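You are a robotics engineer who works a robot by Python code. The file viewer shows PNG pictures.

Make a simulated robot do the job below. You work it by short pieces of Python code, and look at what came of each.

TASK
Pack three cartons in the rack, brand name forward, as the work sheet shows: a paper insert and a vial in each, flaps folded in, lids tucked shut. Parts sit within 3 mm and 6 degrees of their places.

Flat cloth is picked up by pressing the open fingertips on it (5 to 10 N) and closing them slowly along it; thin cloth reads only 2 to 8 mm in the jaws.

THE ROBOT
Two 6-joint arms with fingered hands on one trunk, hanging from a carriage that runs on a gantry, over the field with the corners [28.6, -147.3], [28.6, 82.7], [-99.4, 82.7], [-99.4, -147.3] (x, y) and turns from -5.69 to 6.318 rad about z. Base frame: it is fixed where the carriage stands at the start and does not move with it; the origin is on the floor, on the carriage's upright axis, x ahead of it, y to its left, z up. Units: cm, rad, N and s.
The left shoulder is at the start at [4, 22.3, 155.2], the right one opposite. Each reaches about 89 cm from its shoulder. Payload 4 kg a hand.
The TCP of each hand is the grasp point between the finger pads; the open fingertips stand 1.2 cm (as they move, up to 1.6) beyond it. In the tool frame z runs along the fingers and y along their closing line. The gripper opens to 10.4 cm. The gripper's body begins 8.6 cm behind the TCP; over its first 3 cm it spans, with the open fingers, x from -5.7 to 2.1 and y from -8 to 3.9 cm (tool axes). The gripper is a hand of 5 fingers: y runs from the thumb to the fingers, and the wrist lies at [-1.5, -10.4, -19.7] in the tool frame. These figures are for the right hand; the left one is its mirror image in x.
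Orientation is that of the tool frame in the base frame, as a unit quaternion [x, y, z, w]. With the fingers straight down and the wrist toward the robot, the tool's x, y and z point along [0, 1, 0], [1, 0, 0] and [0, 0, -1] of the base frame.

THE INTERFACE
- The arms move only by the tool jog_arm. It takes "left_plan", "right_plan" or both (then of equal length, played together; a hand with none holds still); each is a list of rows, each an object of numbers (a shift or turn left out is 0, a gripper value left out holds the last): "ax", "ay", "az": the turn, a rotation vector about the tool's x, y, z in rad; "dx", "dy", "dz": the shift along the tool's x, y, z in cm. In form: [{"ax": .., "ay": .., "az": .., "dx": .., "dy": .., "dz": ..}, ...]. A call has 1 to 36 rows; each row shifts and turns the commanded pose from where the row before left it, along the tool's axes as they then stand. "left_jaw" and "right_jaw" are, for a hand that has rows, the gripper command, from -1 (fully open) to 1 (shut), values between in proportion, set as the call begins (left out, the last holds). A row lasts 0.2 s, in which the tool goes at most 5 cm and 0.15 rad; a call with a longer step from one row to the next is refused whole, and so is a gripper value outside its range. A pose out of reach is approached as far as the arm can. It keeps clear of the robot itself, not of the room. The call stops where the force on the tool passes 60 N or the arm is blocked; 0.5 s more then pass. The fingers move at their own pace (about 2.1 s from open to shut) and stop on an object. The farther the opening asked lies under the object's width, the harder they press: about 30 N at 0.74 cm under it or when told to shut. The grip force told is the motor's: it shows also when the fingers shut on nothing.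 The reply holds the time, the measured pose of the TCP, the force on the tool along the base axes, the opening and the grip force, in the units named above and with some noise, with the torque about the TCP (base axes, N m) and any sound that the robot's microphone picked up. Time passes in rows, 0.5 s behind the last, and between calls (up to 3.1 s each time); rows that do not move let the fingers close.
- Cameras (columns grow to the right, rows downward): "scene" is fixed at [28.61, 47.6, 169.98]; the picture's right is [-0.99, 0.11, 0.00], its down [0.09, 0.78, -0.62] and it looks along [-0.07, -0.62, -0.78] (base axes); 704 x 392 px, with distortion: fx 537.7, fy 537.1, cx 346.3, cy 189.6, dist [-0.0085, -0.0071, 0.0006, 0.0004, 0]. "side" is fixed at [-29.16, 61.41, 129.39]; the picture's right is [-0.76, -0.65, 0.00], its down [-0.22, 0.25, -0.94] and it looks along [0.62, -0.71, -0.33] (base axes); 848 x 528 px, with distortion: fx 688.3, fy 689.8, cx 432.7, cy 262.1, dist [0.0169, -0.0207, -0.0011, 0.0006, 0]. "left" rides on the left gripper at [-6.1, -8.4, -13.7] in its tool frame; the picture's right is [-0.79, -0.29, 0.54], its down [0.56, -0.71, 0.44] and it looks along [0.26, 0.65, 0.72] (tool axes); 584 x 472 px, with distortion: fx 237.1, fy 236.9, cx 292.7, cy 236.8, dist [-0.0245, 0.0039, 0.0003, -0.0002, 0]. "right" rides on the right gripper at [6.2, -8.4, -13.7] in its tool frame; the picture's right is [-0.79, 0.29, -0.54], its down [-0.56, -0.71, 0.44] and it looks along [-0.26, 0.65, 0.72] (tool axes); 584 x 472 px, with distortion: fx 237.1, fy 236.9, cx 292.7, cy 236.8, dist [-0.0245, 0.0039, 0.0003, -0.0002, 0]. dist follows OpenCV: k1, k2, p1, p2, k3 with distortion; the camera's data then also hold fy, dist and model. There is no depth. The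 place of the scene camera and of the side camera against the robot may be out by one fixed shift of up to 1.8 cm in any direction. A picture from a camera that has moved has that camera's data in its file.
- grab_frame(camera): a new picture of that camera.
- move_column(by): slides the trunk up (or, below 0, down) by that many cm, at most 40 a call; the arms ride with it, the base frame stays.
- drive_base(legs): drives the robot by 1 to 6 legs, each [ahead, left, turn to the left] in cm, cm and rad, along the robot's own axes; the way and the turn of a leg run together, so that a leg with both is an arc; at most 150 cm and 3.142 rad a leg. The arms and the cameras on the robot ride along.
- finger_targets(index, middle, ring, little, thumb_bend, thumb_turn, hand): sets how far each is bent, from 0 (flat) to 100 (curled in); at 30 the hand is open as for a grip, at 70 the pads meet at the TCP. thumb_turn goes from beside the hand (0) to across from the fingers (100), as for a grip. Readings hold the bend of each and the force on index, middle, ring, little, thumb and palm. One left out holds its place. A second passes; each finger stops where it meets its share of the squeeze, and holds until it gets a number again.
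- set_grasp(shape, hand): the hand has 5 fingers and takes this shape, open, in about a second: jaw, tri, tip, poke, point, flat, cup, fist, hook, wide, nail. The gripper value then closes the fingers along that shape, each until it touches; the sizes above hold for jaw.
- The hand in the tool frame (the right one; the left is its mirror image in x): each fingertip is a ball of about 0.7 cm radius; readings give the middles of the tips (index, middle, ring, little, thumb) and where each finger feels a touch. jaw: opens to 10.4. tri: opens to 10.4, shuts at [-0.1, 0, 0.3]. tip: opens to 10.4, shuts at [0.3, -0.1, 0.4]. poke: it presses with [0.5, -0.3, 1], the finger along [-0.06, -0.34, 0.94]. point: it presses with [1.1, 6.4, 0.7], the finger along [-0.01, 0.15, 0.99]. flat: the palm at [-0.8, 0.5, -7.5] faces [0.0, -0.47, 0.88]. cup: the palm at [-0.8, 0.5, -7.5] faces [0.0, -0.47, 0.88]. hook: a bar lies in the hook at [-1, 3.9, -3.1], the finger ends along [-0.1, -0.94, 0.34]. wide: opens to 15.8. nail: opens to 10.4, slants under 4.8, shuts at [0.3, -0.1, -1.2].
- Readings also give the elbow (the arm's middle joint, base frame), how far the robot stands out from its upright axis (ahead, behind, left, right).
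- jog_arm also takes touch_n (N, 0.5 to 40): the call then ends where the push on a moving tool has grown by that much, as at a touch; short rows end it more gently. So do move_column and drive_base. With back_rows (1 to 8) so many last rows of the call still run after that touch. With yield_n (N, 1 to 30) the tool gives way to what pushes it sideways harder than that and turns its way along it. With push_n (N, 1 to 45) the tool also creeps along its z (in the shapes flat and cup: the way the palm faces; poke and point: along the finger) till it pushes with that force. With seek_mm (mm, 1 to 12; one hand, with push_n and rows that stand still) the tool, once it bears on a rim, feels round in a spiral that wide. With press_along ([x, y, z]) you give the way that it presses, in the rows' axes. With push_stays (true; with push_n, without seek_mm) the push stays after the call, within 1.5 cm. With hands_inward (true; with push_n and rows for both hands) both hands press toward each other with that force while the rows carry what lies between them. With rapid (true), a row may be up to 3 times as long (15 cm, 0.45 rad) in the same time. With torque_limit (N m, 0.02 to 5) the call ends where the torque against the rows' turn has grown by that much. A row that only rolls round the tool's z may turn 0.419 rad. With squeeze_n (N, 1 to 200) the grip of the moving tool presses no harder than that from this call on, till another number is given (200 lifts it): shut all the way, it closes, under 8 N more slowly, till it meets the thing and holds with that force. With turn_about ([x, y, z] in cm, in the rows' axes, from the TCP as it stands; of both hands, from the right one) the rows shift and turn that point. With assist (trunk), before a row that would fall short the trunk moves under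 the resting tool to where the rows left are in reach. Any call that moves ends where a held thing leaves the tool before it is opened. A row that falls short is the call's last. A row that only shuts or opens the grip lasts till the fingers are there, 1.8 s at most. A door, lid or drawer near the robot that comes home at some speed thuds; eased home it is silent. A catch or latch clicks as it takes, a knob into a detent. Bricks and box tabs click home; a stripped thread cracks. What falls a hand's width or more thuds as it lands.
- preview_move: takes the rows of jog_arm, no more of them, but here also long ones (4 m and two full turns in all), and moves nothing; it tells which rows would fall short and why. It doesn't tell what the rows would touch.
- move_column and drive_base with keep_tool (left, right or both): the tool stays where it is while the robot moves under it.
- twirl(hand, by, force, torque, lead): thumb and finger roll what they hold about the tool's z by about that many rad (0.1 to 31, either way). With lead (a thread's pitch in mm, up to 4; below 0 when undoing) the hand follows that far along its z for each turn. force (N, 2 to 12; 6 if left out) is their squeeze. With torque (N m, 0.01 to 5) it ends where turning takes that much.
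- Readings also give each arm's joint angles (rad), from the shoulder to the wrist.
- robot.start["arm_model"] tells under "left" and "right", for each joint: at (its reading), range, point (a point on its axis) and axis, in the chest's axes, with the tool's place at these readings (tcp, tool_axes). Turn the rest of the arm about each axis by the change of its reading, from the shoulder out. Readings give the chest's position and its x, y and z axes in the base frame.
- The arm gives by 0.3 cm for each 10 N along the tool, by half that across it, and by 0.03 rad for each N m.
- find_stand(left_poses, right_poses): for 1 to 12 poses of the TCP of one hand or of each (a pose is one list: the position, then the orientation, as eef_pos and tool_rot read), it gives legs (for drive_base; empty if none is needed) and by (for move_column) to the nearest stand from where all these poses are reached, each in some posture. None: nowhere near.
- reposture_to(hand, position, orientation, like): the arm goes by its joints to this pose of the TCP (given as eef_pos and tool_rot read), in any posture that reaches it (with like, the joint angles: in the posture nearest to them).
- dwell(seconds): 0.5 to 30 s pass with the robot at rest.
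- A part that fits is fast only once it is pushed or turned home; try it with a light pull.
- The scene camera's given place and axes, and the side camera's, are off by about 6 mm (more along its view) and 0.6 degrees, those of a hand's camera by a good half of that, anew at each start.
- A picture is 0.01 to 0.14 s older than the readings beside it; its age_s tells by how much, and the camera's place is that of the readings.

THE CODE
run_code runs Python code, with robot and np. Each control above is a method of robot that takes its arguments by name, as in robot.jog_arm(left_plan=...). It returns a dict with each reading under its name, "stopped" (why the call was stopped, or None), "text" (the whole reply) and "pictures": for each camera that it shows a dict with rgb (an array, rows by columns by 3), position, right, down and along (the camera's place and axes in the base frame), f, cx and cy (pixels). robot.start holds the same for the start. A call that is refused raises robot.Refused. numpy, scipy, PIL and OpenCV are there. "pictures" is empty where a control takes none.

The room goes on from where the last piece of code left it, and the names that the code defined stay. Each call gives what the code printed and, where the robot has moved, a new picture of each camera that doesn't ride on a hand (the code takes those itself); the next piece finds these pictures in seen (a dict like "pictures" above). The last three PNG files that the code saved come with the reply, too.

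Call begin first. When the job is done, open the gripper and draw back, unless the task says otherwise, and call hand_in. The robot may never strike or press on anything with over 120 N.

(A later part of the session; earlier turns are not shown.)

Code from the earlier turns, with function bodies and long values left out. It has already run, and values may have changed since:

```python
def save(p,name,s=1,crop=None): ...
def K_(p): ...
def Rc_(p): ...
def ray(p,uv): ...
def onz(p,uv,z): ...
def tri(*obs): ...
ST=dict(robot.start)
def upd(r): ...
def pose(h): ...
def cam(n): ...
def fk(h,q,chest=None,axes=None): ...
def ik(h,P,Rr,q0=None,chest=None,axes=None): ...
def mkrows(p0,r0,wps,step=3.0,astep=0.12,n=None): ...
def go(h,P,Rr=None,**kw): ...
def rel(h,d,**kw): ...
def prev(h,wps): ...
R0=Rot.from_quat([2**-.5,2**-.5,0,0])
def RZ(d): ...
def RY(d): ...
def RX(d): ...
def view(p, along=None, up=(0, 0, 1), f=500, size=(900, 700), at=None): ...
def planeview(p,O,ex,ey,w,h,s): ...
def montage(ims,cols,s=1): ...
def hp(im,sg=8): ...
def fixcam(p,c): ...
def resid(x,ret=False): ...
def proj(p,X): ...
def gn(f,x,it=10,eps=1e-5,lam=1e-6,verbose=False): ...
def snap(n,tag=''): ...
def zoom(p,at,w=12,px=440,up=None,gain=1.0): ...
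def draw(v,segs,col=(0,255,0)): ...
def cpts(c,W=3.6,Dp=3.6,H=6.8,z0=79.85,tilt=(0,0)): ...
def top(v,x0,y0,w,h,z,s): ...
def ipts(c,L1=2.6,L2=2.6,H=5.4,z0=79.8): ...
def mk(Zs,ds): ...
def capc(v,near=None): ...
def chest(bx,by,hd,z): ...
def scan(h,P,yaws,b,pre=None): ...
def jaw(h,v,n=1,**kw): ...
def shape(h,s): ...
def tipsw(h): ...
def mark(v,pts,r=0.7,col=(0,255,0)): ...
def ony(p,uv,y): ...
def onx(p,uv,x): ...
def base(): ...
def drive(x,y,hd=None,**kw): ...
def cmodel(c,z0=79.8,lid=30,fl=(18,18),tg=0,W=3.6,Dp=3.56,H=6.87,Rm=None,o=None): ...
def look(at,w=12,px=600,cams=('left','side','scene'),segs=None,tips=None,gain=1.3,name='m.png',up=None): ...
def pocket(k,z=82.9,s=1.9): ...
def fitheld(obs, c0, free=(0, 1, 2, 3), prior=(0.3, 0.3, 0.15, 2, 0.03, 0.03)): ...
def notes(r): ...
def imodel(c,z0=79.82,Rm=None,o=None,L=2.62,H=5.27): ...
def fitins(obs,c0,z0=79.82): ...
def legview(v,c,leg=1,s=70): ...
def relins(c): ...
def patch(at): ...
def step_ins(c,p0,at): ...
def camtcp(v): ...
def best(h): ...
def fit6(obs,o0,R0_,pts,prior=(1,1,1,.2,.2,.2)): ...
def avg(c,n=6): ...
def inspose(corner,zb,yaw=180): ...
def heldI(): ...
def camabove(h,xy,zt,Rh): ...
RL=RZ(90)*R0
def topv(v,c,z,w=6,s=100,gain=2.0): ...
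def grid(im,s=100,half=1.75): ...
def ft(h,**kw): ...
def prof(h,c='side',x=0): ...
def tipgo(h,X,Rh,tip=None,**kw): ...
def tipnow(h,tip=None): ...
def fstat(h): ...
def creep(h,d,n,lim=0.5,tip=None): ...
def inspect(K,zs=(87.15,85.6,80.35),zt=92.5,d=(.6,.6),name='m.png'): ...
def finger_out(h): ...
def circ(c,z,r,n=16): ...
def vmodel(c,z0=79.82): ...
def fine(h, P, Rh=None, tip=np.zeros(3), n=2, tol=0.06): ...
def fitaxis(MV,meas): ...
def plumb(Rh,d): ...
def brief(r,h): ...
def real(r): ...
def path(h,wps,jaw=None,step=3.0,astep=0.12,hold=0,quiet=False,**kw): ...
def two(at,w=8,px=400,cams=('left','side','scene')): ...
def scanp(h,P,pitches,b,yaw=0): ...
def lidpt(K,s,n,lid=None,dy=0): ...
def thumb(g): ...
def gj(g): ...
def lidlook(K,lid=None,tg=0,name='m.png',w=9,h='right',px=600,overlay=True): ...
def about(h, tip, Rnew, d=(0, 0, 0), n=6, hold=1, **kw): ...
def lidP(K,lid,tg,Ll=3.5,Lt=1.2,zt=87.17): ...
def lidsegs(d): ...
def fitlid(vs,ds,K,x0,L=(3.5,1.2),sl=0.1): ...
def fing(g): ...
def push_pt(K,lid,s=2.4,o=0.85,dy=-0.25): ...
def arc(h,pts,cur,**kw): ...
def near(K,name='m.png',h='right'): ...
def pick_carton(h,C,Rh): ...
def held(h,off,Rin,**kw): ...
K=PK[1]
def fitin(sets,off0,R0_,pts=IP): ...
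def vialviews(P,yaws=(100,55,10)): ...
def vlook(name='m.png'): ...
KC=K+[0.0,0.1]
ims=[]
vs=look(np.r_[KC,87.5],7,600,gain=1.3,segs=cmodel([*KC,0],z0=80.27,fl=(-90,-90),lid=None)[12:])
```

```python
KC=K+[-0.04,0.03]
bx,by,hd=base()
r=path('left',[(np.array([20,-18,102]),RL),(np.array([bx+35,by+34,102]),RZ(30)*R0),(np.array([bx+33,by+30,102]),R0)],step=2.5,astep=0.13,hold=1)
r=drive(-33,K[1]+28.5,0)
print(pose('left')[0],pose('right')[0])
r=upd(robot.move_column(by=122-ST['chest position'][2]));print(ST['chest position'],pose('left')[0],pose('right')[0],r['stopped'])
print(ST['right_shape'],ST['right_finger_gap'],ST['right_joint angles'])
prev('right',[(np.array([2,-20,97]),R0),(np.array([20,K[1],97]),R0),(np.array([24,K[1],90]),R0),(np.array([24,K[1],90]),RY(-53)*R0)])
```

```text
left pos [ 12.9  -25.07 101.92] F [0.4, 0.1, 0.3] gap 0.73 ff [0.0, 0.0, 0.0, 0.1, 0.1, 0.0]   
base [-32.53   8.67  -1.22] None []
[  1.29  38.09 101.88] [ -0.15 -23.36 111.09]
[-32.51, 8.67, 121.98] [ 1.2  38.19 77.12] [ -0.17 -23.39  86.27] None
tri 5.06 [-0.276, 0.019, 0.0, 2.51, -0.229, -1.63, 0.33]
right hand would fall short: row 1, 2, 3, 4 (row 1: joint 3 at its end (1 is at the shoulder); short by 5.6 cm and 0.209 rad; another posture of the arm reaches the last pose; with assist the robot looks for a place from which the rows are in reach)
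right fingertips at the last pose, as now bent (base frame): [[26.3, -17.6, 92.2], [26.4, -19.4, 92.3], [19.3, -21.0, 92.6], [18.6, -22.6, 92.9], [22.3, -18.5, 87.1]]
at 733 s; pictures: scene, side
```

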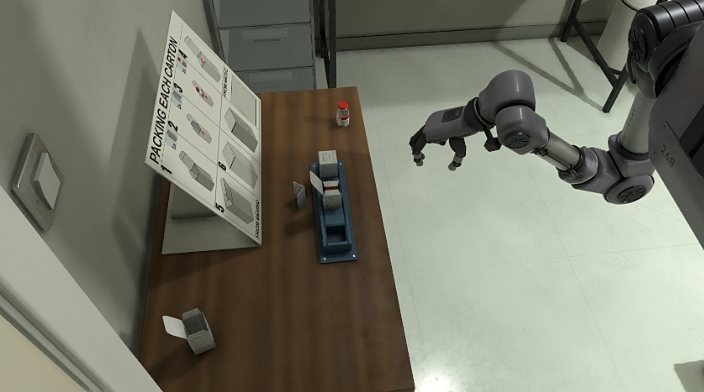

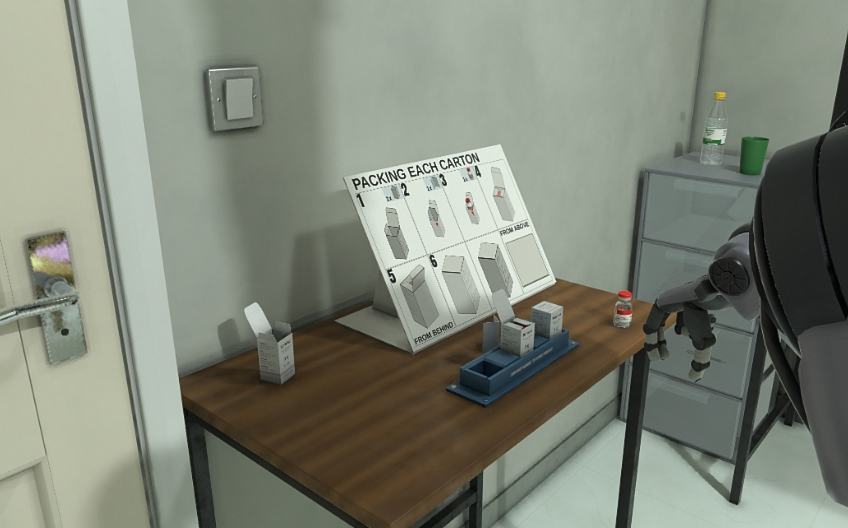

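```python
r=drive(-33,K[1]+28.5,0)
W=[(np.array([8,-20,87]),R0),(np.array([15,-19,93]),R0),(np.array([21,K[1],95]),R0)]
prev('right',W+[(np.array([24,K[1],90]),R0),(np.array([24,K[1],90]),RY(-53)*R0)])
```

```text
base [-32.85  10.    -0.02] None []
every row is in reach
right fingertips at the last pose, as now bent (base frame): [[26.3, -17.5, 92.2], [26.3, -19.3, 92.2], [19.2, -20.9, 92.6], [18.5, -22.5, 92.9], [22.3, -18.4, 87.0]]
at 734 s; pictures: scene, side
```

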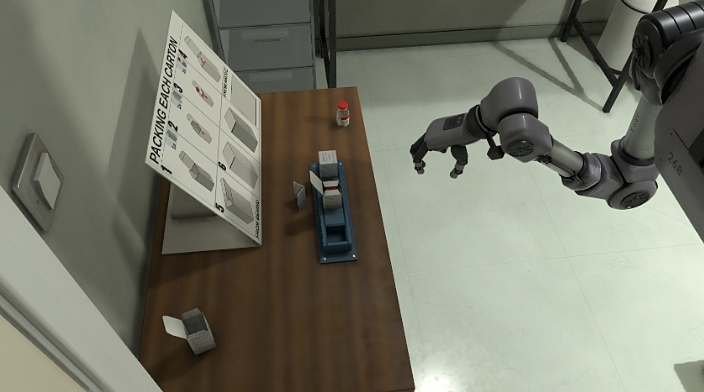

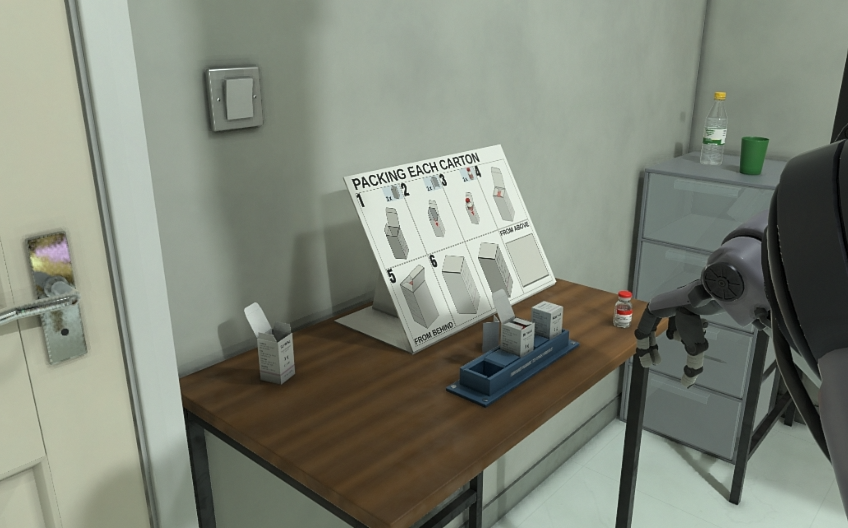

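```python
r=path('right',W,step=2,astep=0.1,hold=2,jaw=gj(2.0),squeeze_n=4)
LID=28
vs=lidlook(KC,LID);save(montage(vs,3),'m2.png')
```

```text
right pos [ 21.08 -18.11  94.8 ] F [0.59, 0.02, 0.14] gap 1.97 ff [0.0, 0.0, 0.1, 0.1, 0.0, 0.0]   
at 737 s; pictures: scene, side, m.png, m2.png
```

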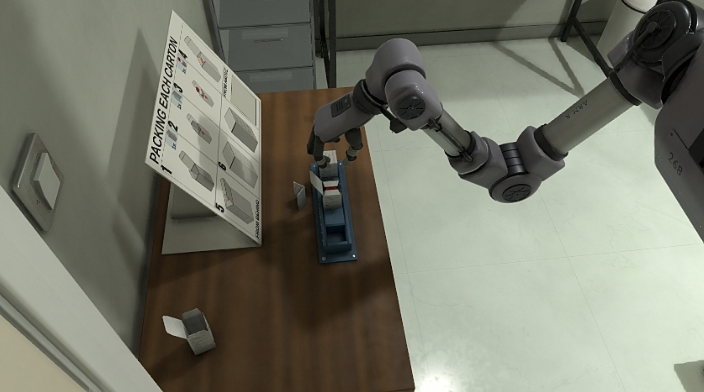

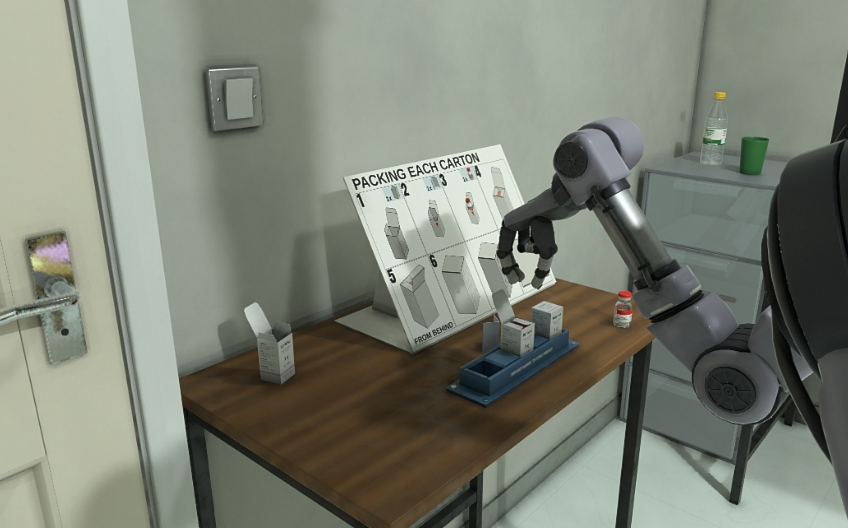

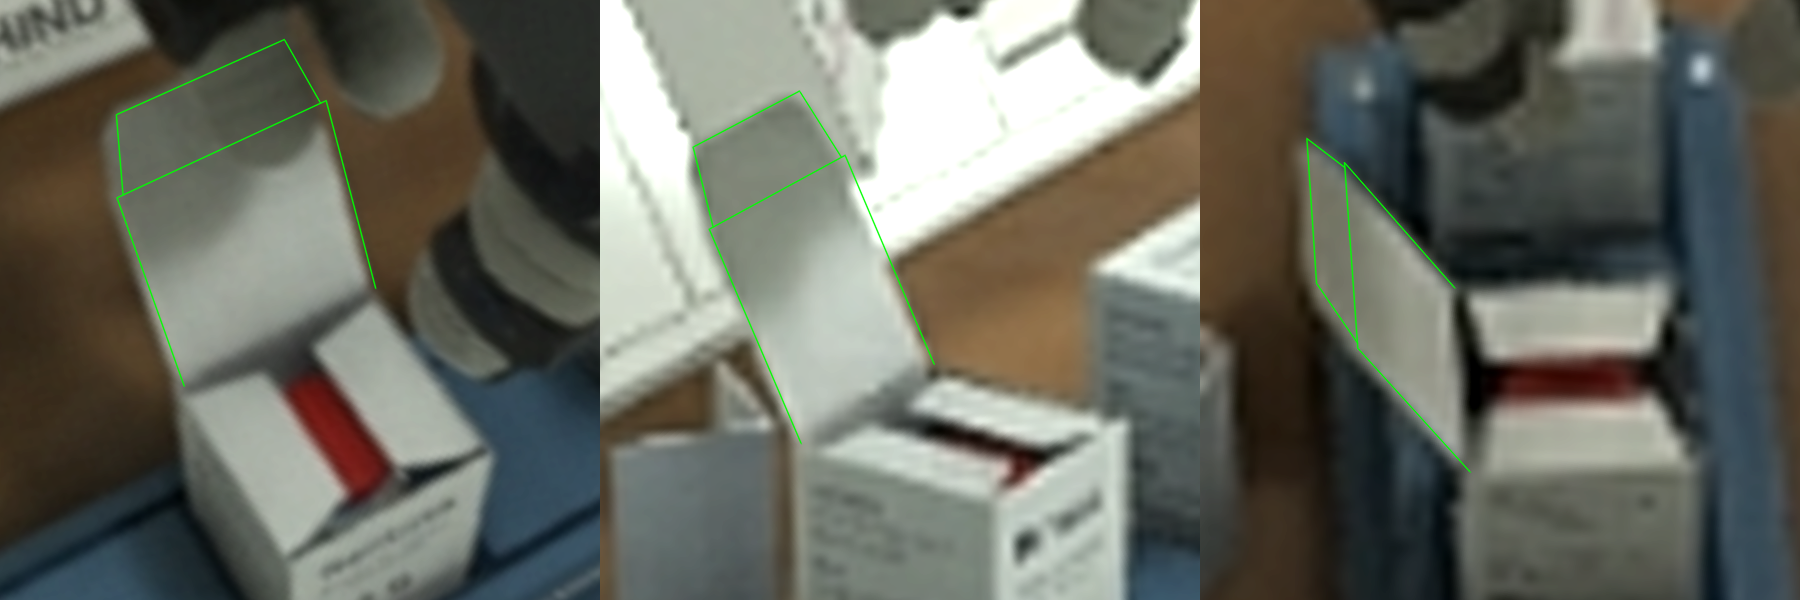

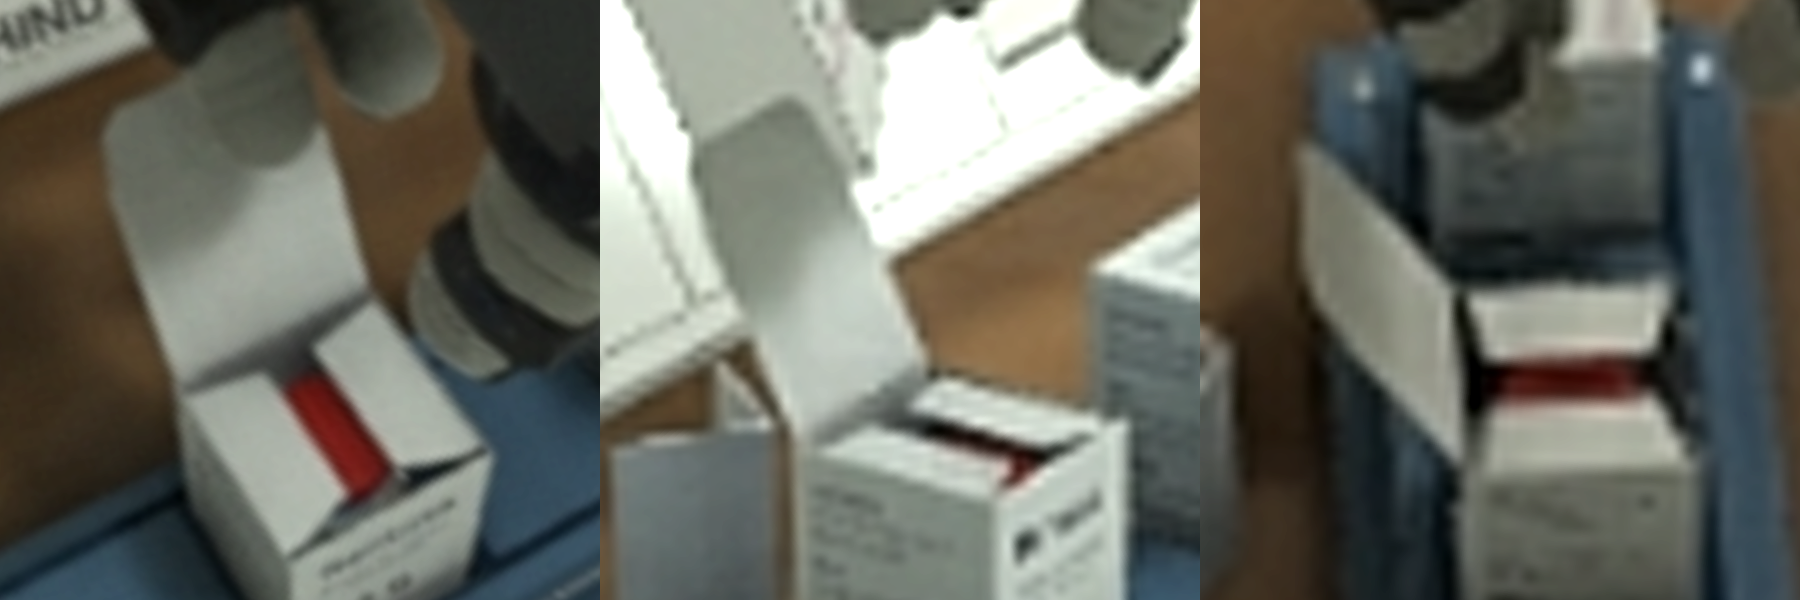

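```python
KC=K+[0.02,0.05];LID=28.5
T=lidpt(KC,-0.85,0.9,dy=0.1);print(T,ST['right_fingertips'])
r=tipgo('right',T+[0,0,4],R0,tip=thumb(2.0),step=1,hold=2,quiet=True);print(fine('right',T+[0,0,4],tip=thumb(2.0)))
r=rel('right',[0,0,-3],step=0.6,hold=1,quiet=True);print(fine('right',T+[0,0,1],tip=thumb(2.0)))
r=rel('right',[0,0,-1],step=0.3,hold=1,touch_n=2);print(tipnow('right',thumb(2.0))-T)
Za=look(np.r_[KC+[2.5,0],90],8,600,cams=('right','side','scene'),segs=cmodel([*KC,0],z0=80.3,lid=LID,fl=None)[12:],name='m.png')
r=rel('right',[-0.55,0,0],step=0.14,hold=2,jaw=gj(0.7));print(ST['right_fingertips'],tipnow('right',thumb(0.7))-T)
Zb=look(np.r_[KC+[2.5,0],90],8,600,cams=('right','side','scene'),segs=cmodel([*KC,0],z0=80.3,lid=LID,fl=None)[12:],name='m2.png')
```

```text
[ 24.27 -18.25  89.93] [[0.71, 1.74, 0.34], [-1.06, 1.67, 0.36], [-2.58, -0.77, -5.45], [-4.22, -1.01, -6.18], [-0.02, -1.78, 0.35]]
[ 0.06  0.31 -0.02]
[-0.01 -0.16 -0.02]
right pos [ 26.06 -18.32  90.23] F [0.4, 0.8, 0.1] gap 1.97 ff [0.0, 0.1, 0.0, 0.0, 0.0, 0.1]   
[ 0.05 -0.01  0.01]
right pos [ 25.52 -18.28  90.22] F [0.5, 0.1, -0.24] gap 0.81 ff [0.1, 0.0, 0.1, 0.0, 0.0, 0.1]   
[[0.62, 1.11, 0.38], [-0.97, 0.97, 0.47], [-2.58, -0.77, -5.45], [-4.22, -1.01, -6.18], [0.04, -1.15, 0.38]] [ 0.17 -0.13 -0.  ]
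at 744 s; pictures: scene, side, m.png, m2.png
```

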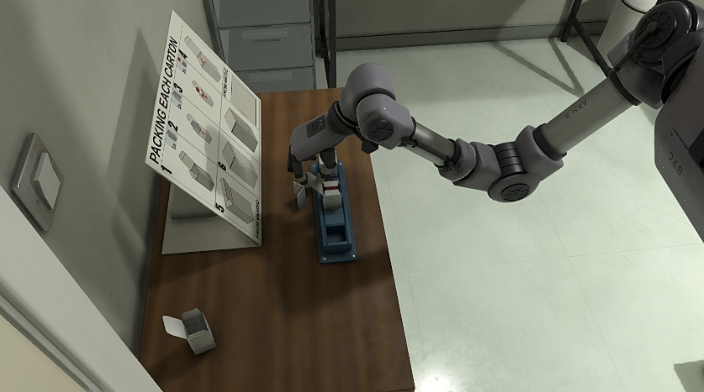

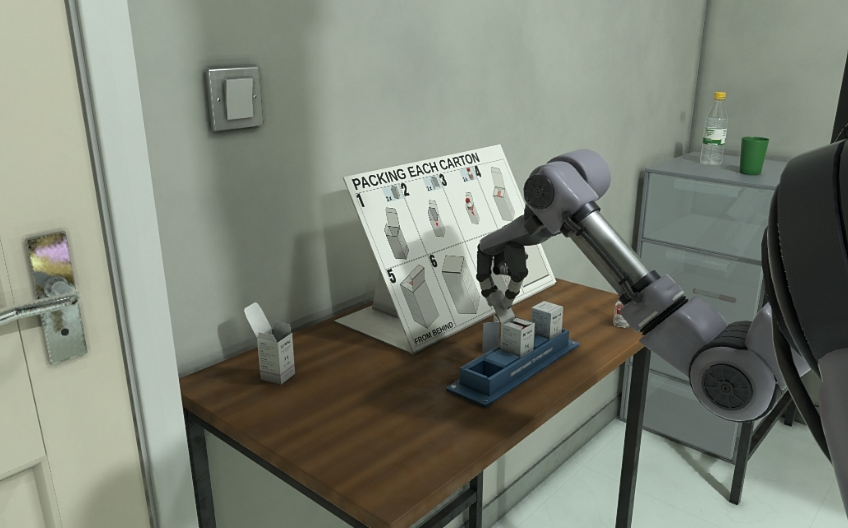

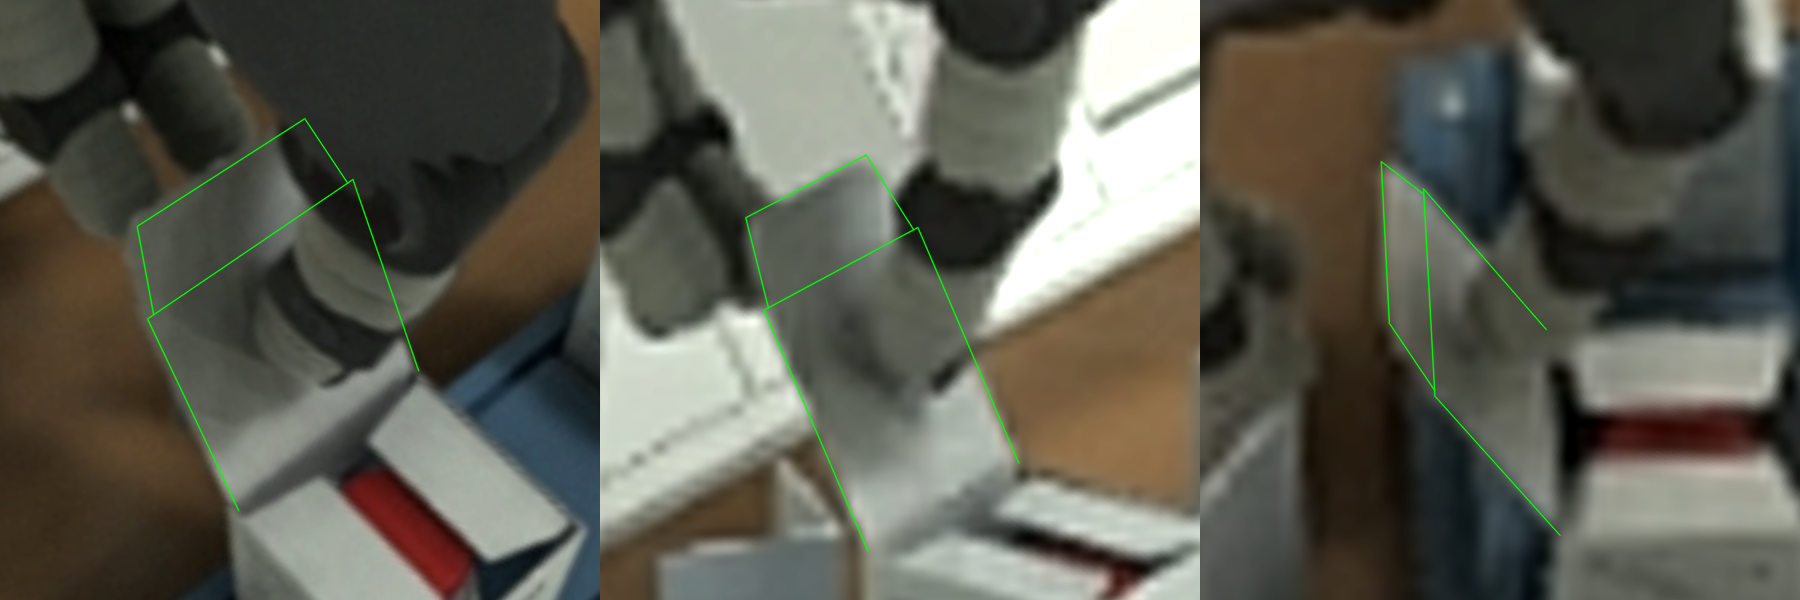

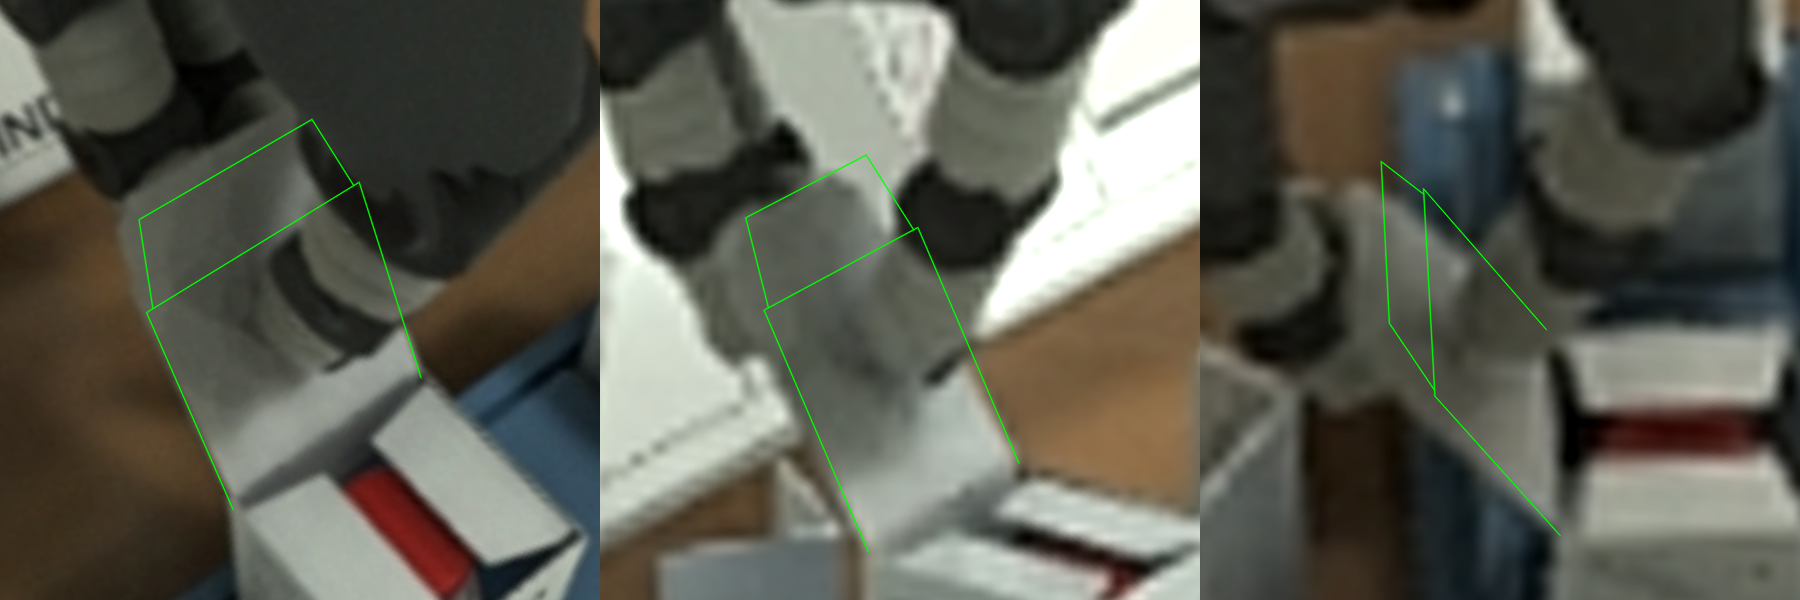

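```python
ims=[]
th=thumb(0.7)
for a in (-15,-30,-42,-53):
    r=about('right',th,RY(a)*R0,n=6,quiet=True)
    e=fine('right',T,tip=th)
    print(a,e,ST['right_finger forces'],[l for l in notes(r) if 'mean' not in l])
    ims+=[zoom(snap(c),np.r_[KC+[2.5,0],90],7,450,gain=1.3) for c in ('side',)]
    if fstat('right')>3: break
ims+=[zoom(snap(c),np.r_[KC+[2.5,0],90],7,450,gain=1.3) for c in ('right','scene')]
save(montage(ims,3),'m.png')
```

```text
-15 [-0.17  0.08 -0.15] [0.0, 0.0, 0.1, 0.0, 0.0, 0.1] []
-30 [ 0.08 -0.04 -0.04] [0.1, 0.1, 0.0, 0.1, 0.3, 0.0] []
-42 [0.04 0.11 0.13] [0.1, 0.1, 0.0, 0.1, 0.1, 0.0] []
-53 [ 0.07 -0.07  0.12] [0.0, 0.0, 0.0, 0.0, 0.2, 0.1] []
at 753 s; pictures: scene, side, m.png
```

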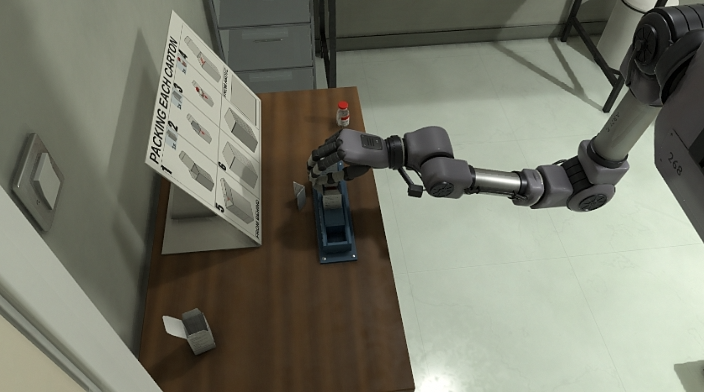

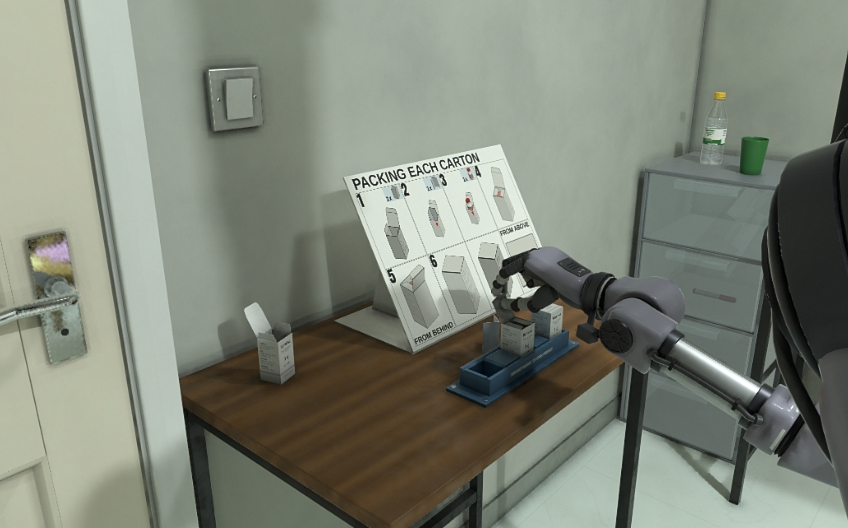

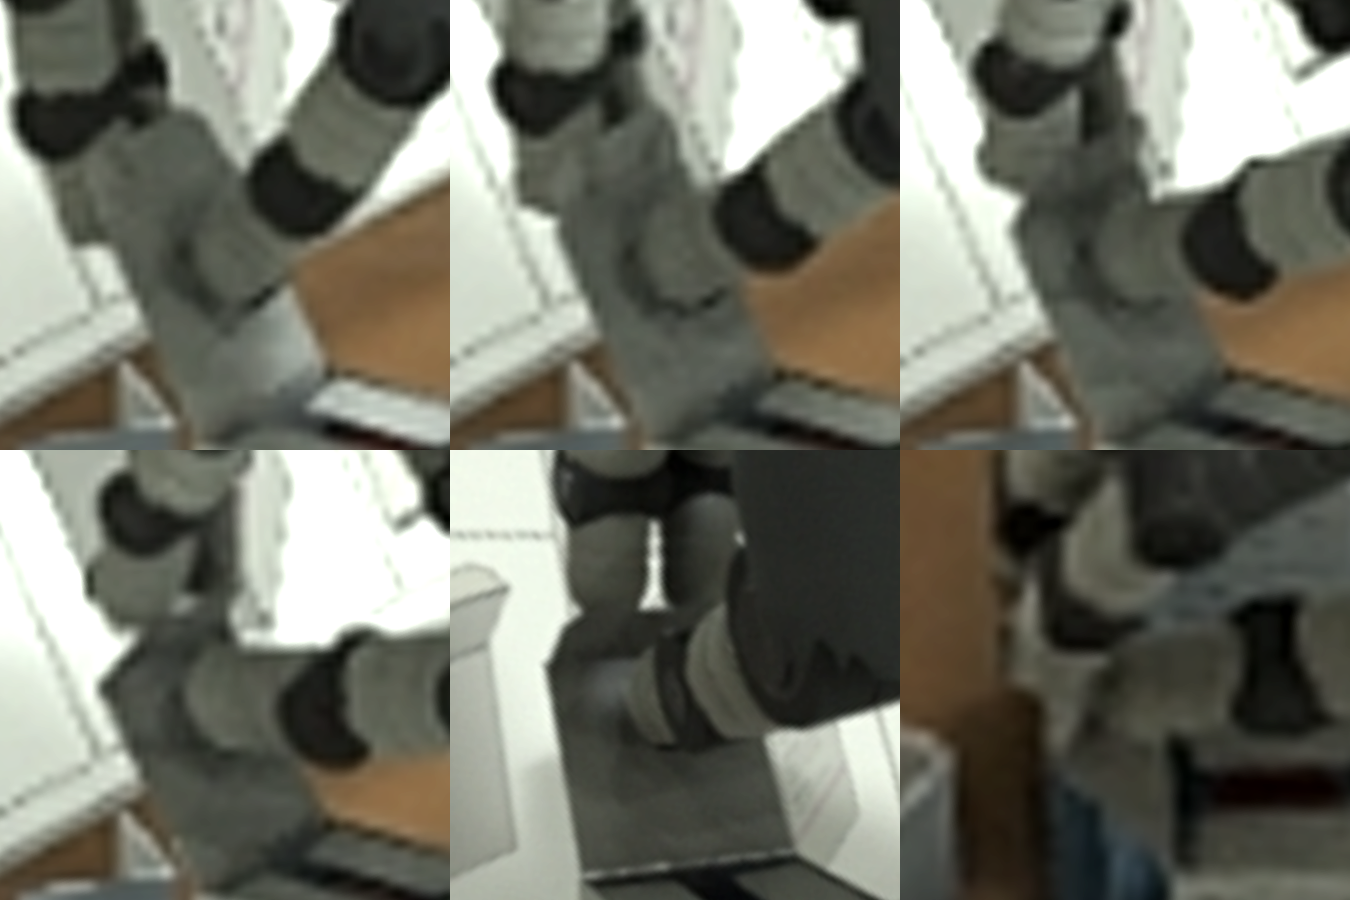

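```python
e=np.array([np.sin(np.radians(LID)),0,np.cos(np.radians(LID))]);nrm=np.array([-e[2],0,e[0]])
ims=[]
for i in range(5):
    r=rel('right',-0.17*e,step=0.1,hold=1,quiet=True)
    nn=[l for l in notes(r) if 'mean' not in l];print(tipnow('right',th)-T,ST['right_finger forces'],nn)
    ims.append(zoom(snap('side'),np.r_[KC+[2.5,0],90],7,450,gain=1.3))
    if fstat('right')>0.8 or any('heard' in l for l in nn): break
ims+=[zoom(snap(c),np.r_[KC+[2.5,0],90],7,450,gain=1.3) for c in ('right',)]
save(montage(ims,3),'m.png')
```

```text
[ 0.17  0.04 -0.15] [0.1, 0.1, 0.0, 0.0, 0.1, 0.0] []
[ 0.05  0.07 -0.22] [0.0, 0.1, 0.0, 0.0, 0.0, 0.0] []
[ 0.04 -0.03 -0.36] [0.1, 0.0, 0.1, 0.0, 0.0, 0.1] []
[-0.13 -0.01 -0.53] [0.0, 0.0, 0.0, 0.0, 0.0, 0.0] []
right pos [ 24.52 -18.31  90.5 ] F [-0.4, 0.5, 0.0] gap 0.87 ff [0.1, 0.2, 0.0, 0.0, 0.0, 0.0]   
   > heard: thud
[-0.22 -0.1  -0.48] [0.1, 0.2, 0.0, 0.0, 0.0, 0.0] ['heard: thud']
at 757 s; pictures: scene, side, m.png
```

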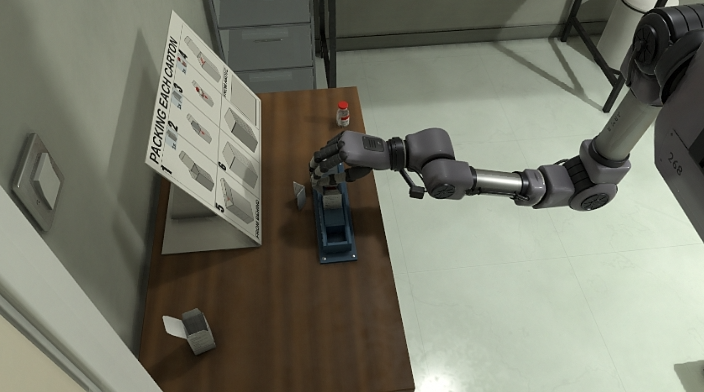

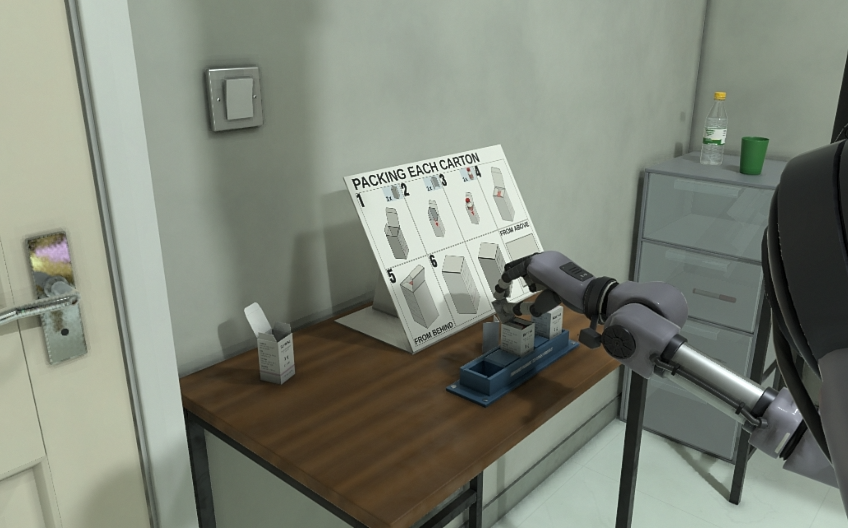

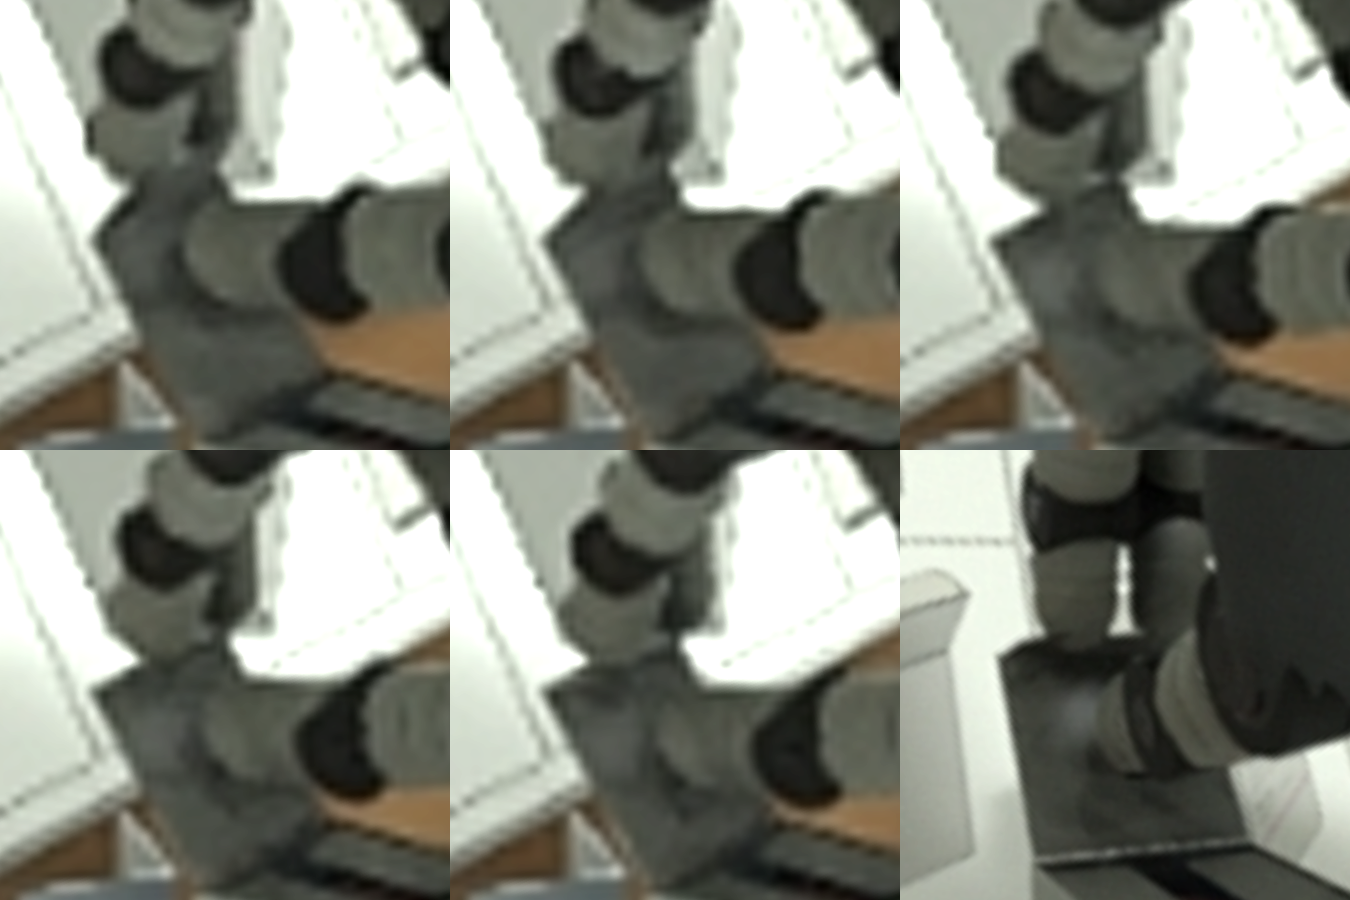

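```python
r=rel('right',0.3*e,step=0.1,hold=0,quiet=True)
r=rel('right',3.5*nrm,step=0.4,hold=1)
r=rel('right',[0,0,3],step=1,hold=0,quiet=True)
r=go('right',np.array([21,K[1],96]),R0,step=1,astep=0.08,hold=2,jaw=gj(6),quiet=True)
vs=lidlook(KC,31,tg=98);save(montage(vs,3),'m2.png')
```

```text
right pos [ 21.4  -18.23  92.25] F [0.0, 0.0, 0.8] gap 0.87 ff [0.0, 0.0, 0.0, 0.0, 0.0, 0.1]
at 764 s; pictures: scene, side, m.png, m2.png
```

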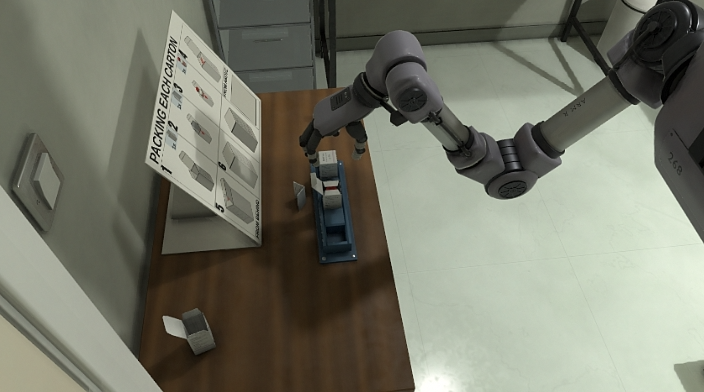

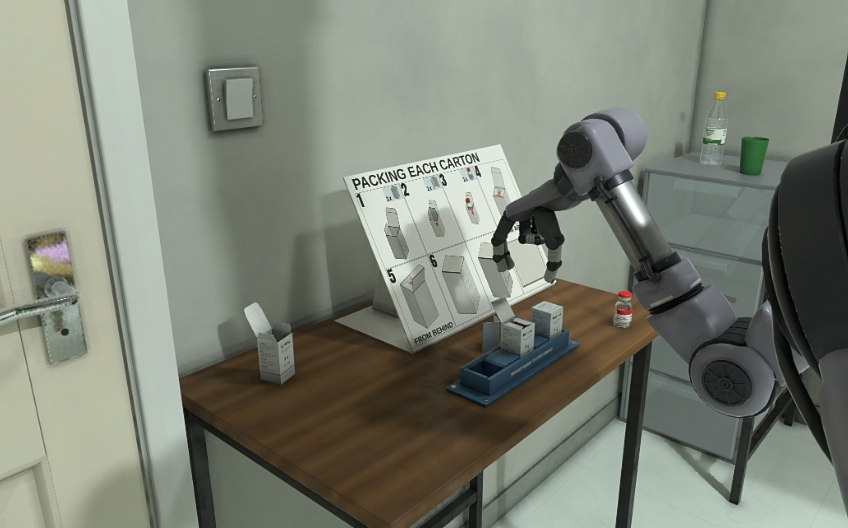

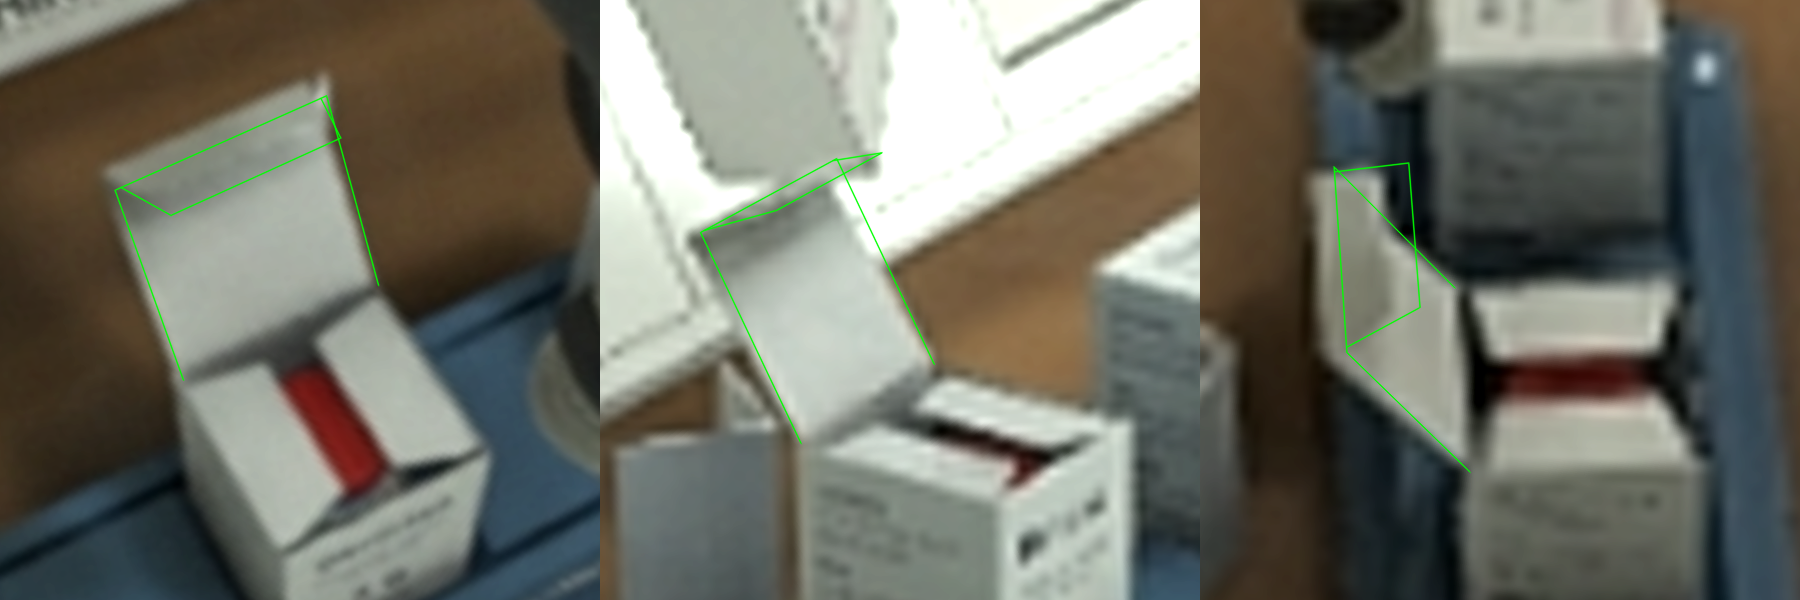

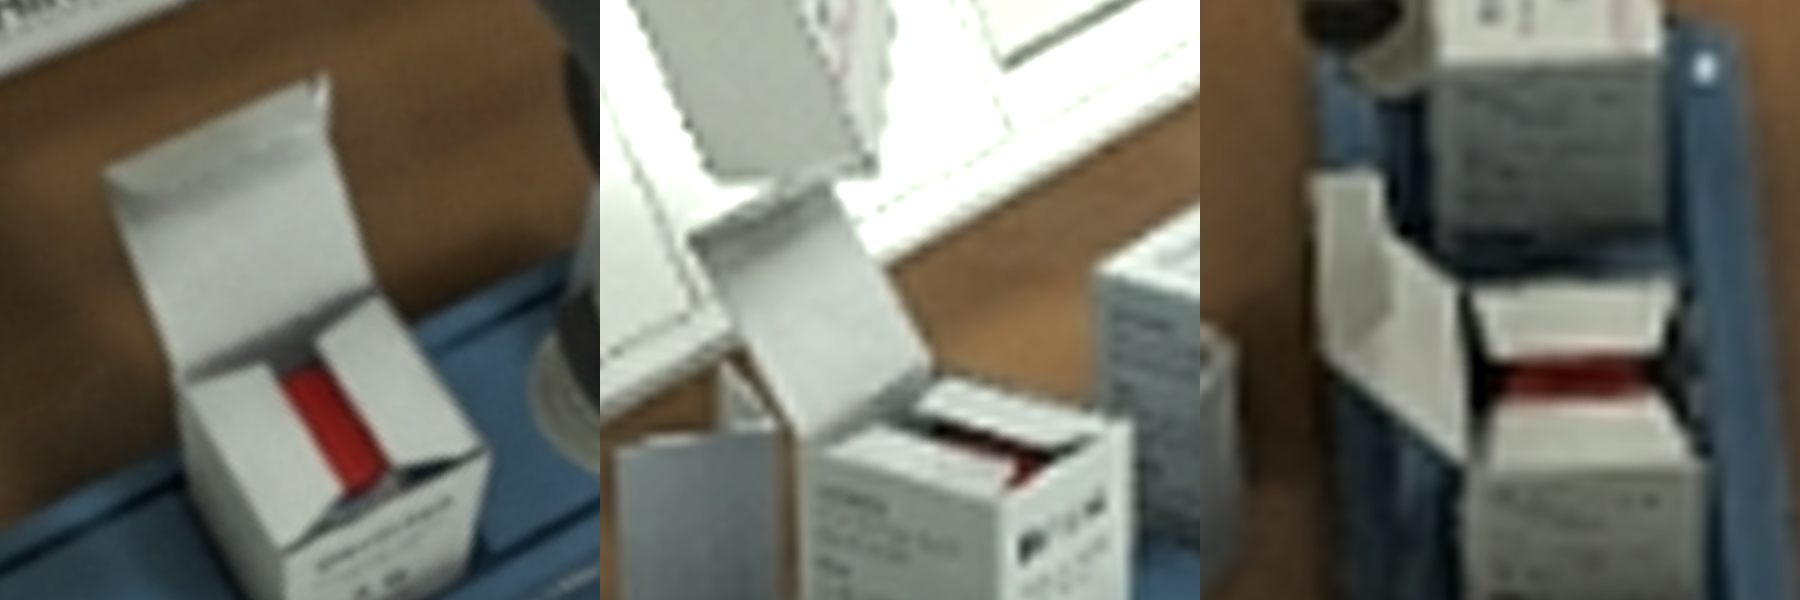

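```python
fg=fing(6)
S=push_pt(KC,36)+[1.3,0,0];print(S)
r=tipgo('right',S+[0,0,6],R0,tip=fg,step=1,hold=1,quiet=True)
r=tipgo('right',S+[0,0,1],R0,tip=fg,step=0.8,hold=2,quiet=True);print(fine('right',S+[0,0,1],tip=fg))
r=rel('right',[0,0,-1],step=0.4,hold=1,touch_n=2)
cur=tipnow('right',fg);print(cur-S)
r=arc('right',[push_pt(KC,a) for a in (36,28,20,12,4,-4,-12,-20,-26)],cur,step=0.3,hold=2)
cur=tipnow('right',fg);print(cur-push_pt(KC,-26))
vs=lidlook(KC,-26,tg=98);save(montage(vs,3),'m2.png')
```

```text
[ 27.2  -18.6   88.61]
[0.08 0.02 0.06]
right pos [ 23.43 -18.46  88.97] F [-0.6, -0.3, -0.1] gap 5.76 ff [0.1, 0.0, 0.1, 0.0, 0.0, 0.1]   
[-0.06  0.07 -0.07]
right pos [ 19.81 -18.61  90.15] F [-0.27, -0.3, 0.0] gap 5.76 ff [0.0, 0.1, 0.0, 0.1, 0.1, 0.1]   
[-0.03  0.02 -0.04]
at 773 s; pictures: scene, side, m.png, m2.png
```

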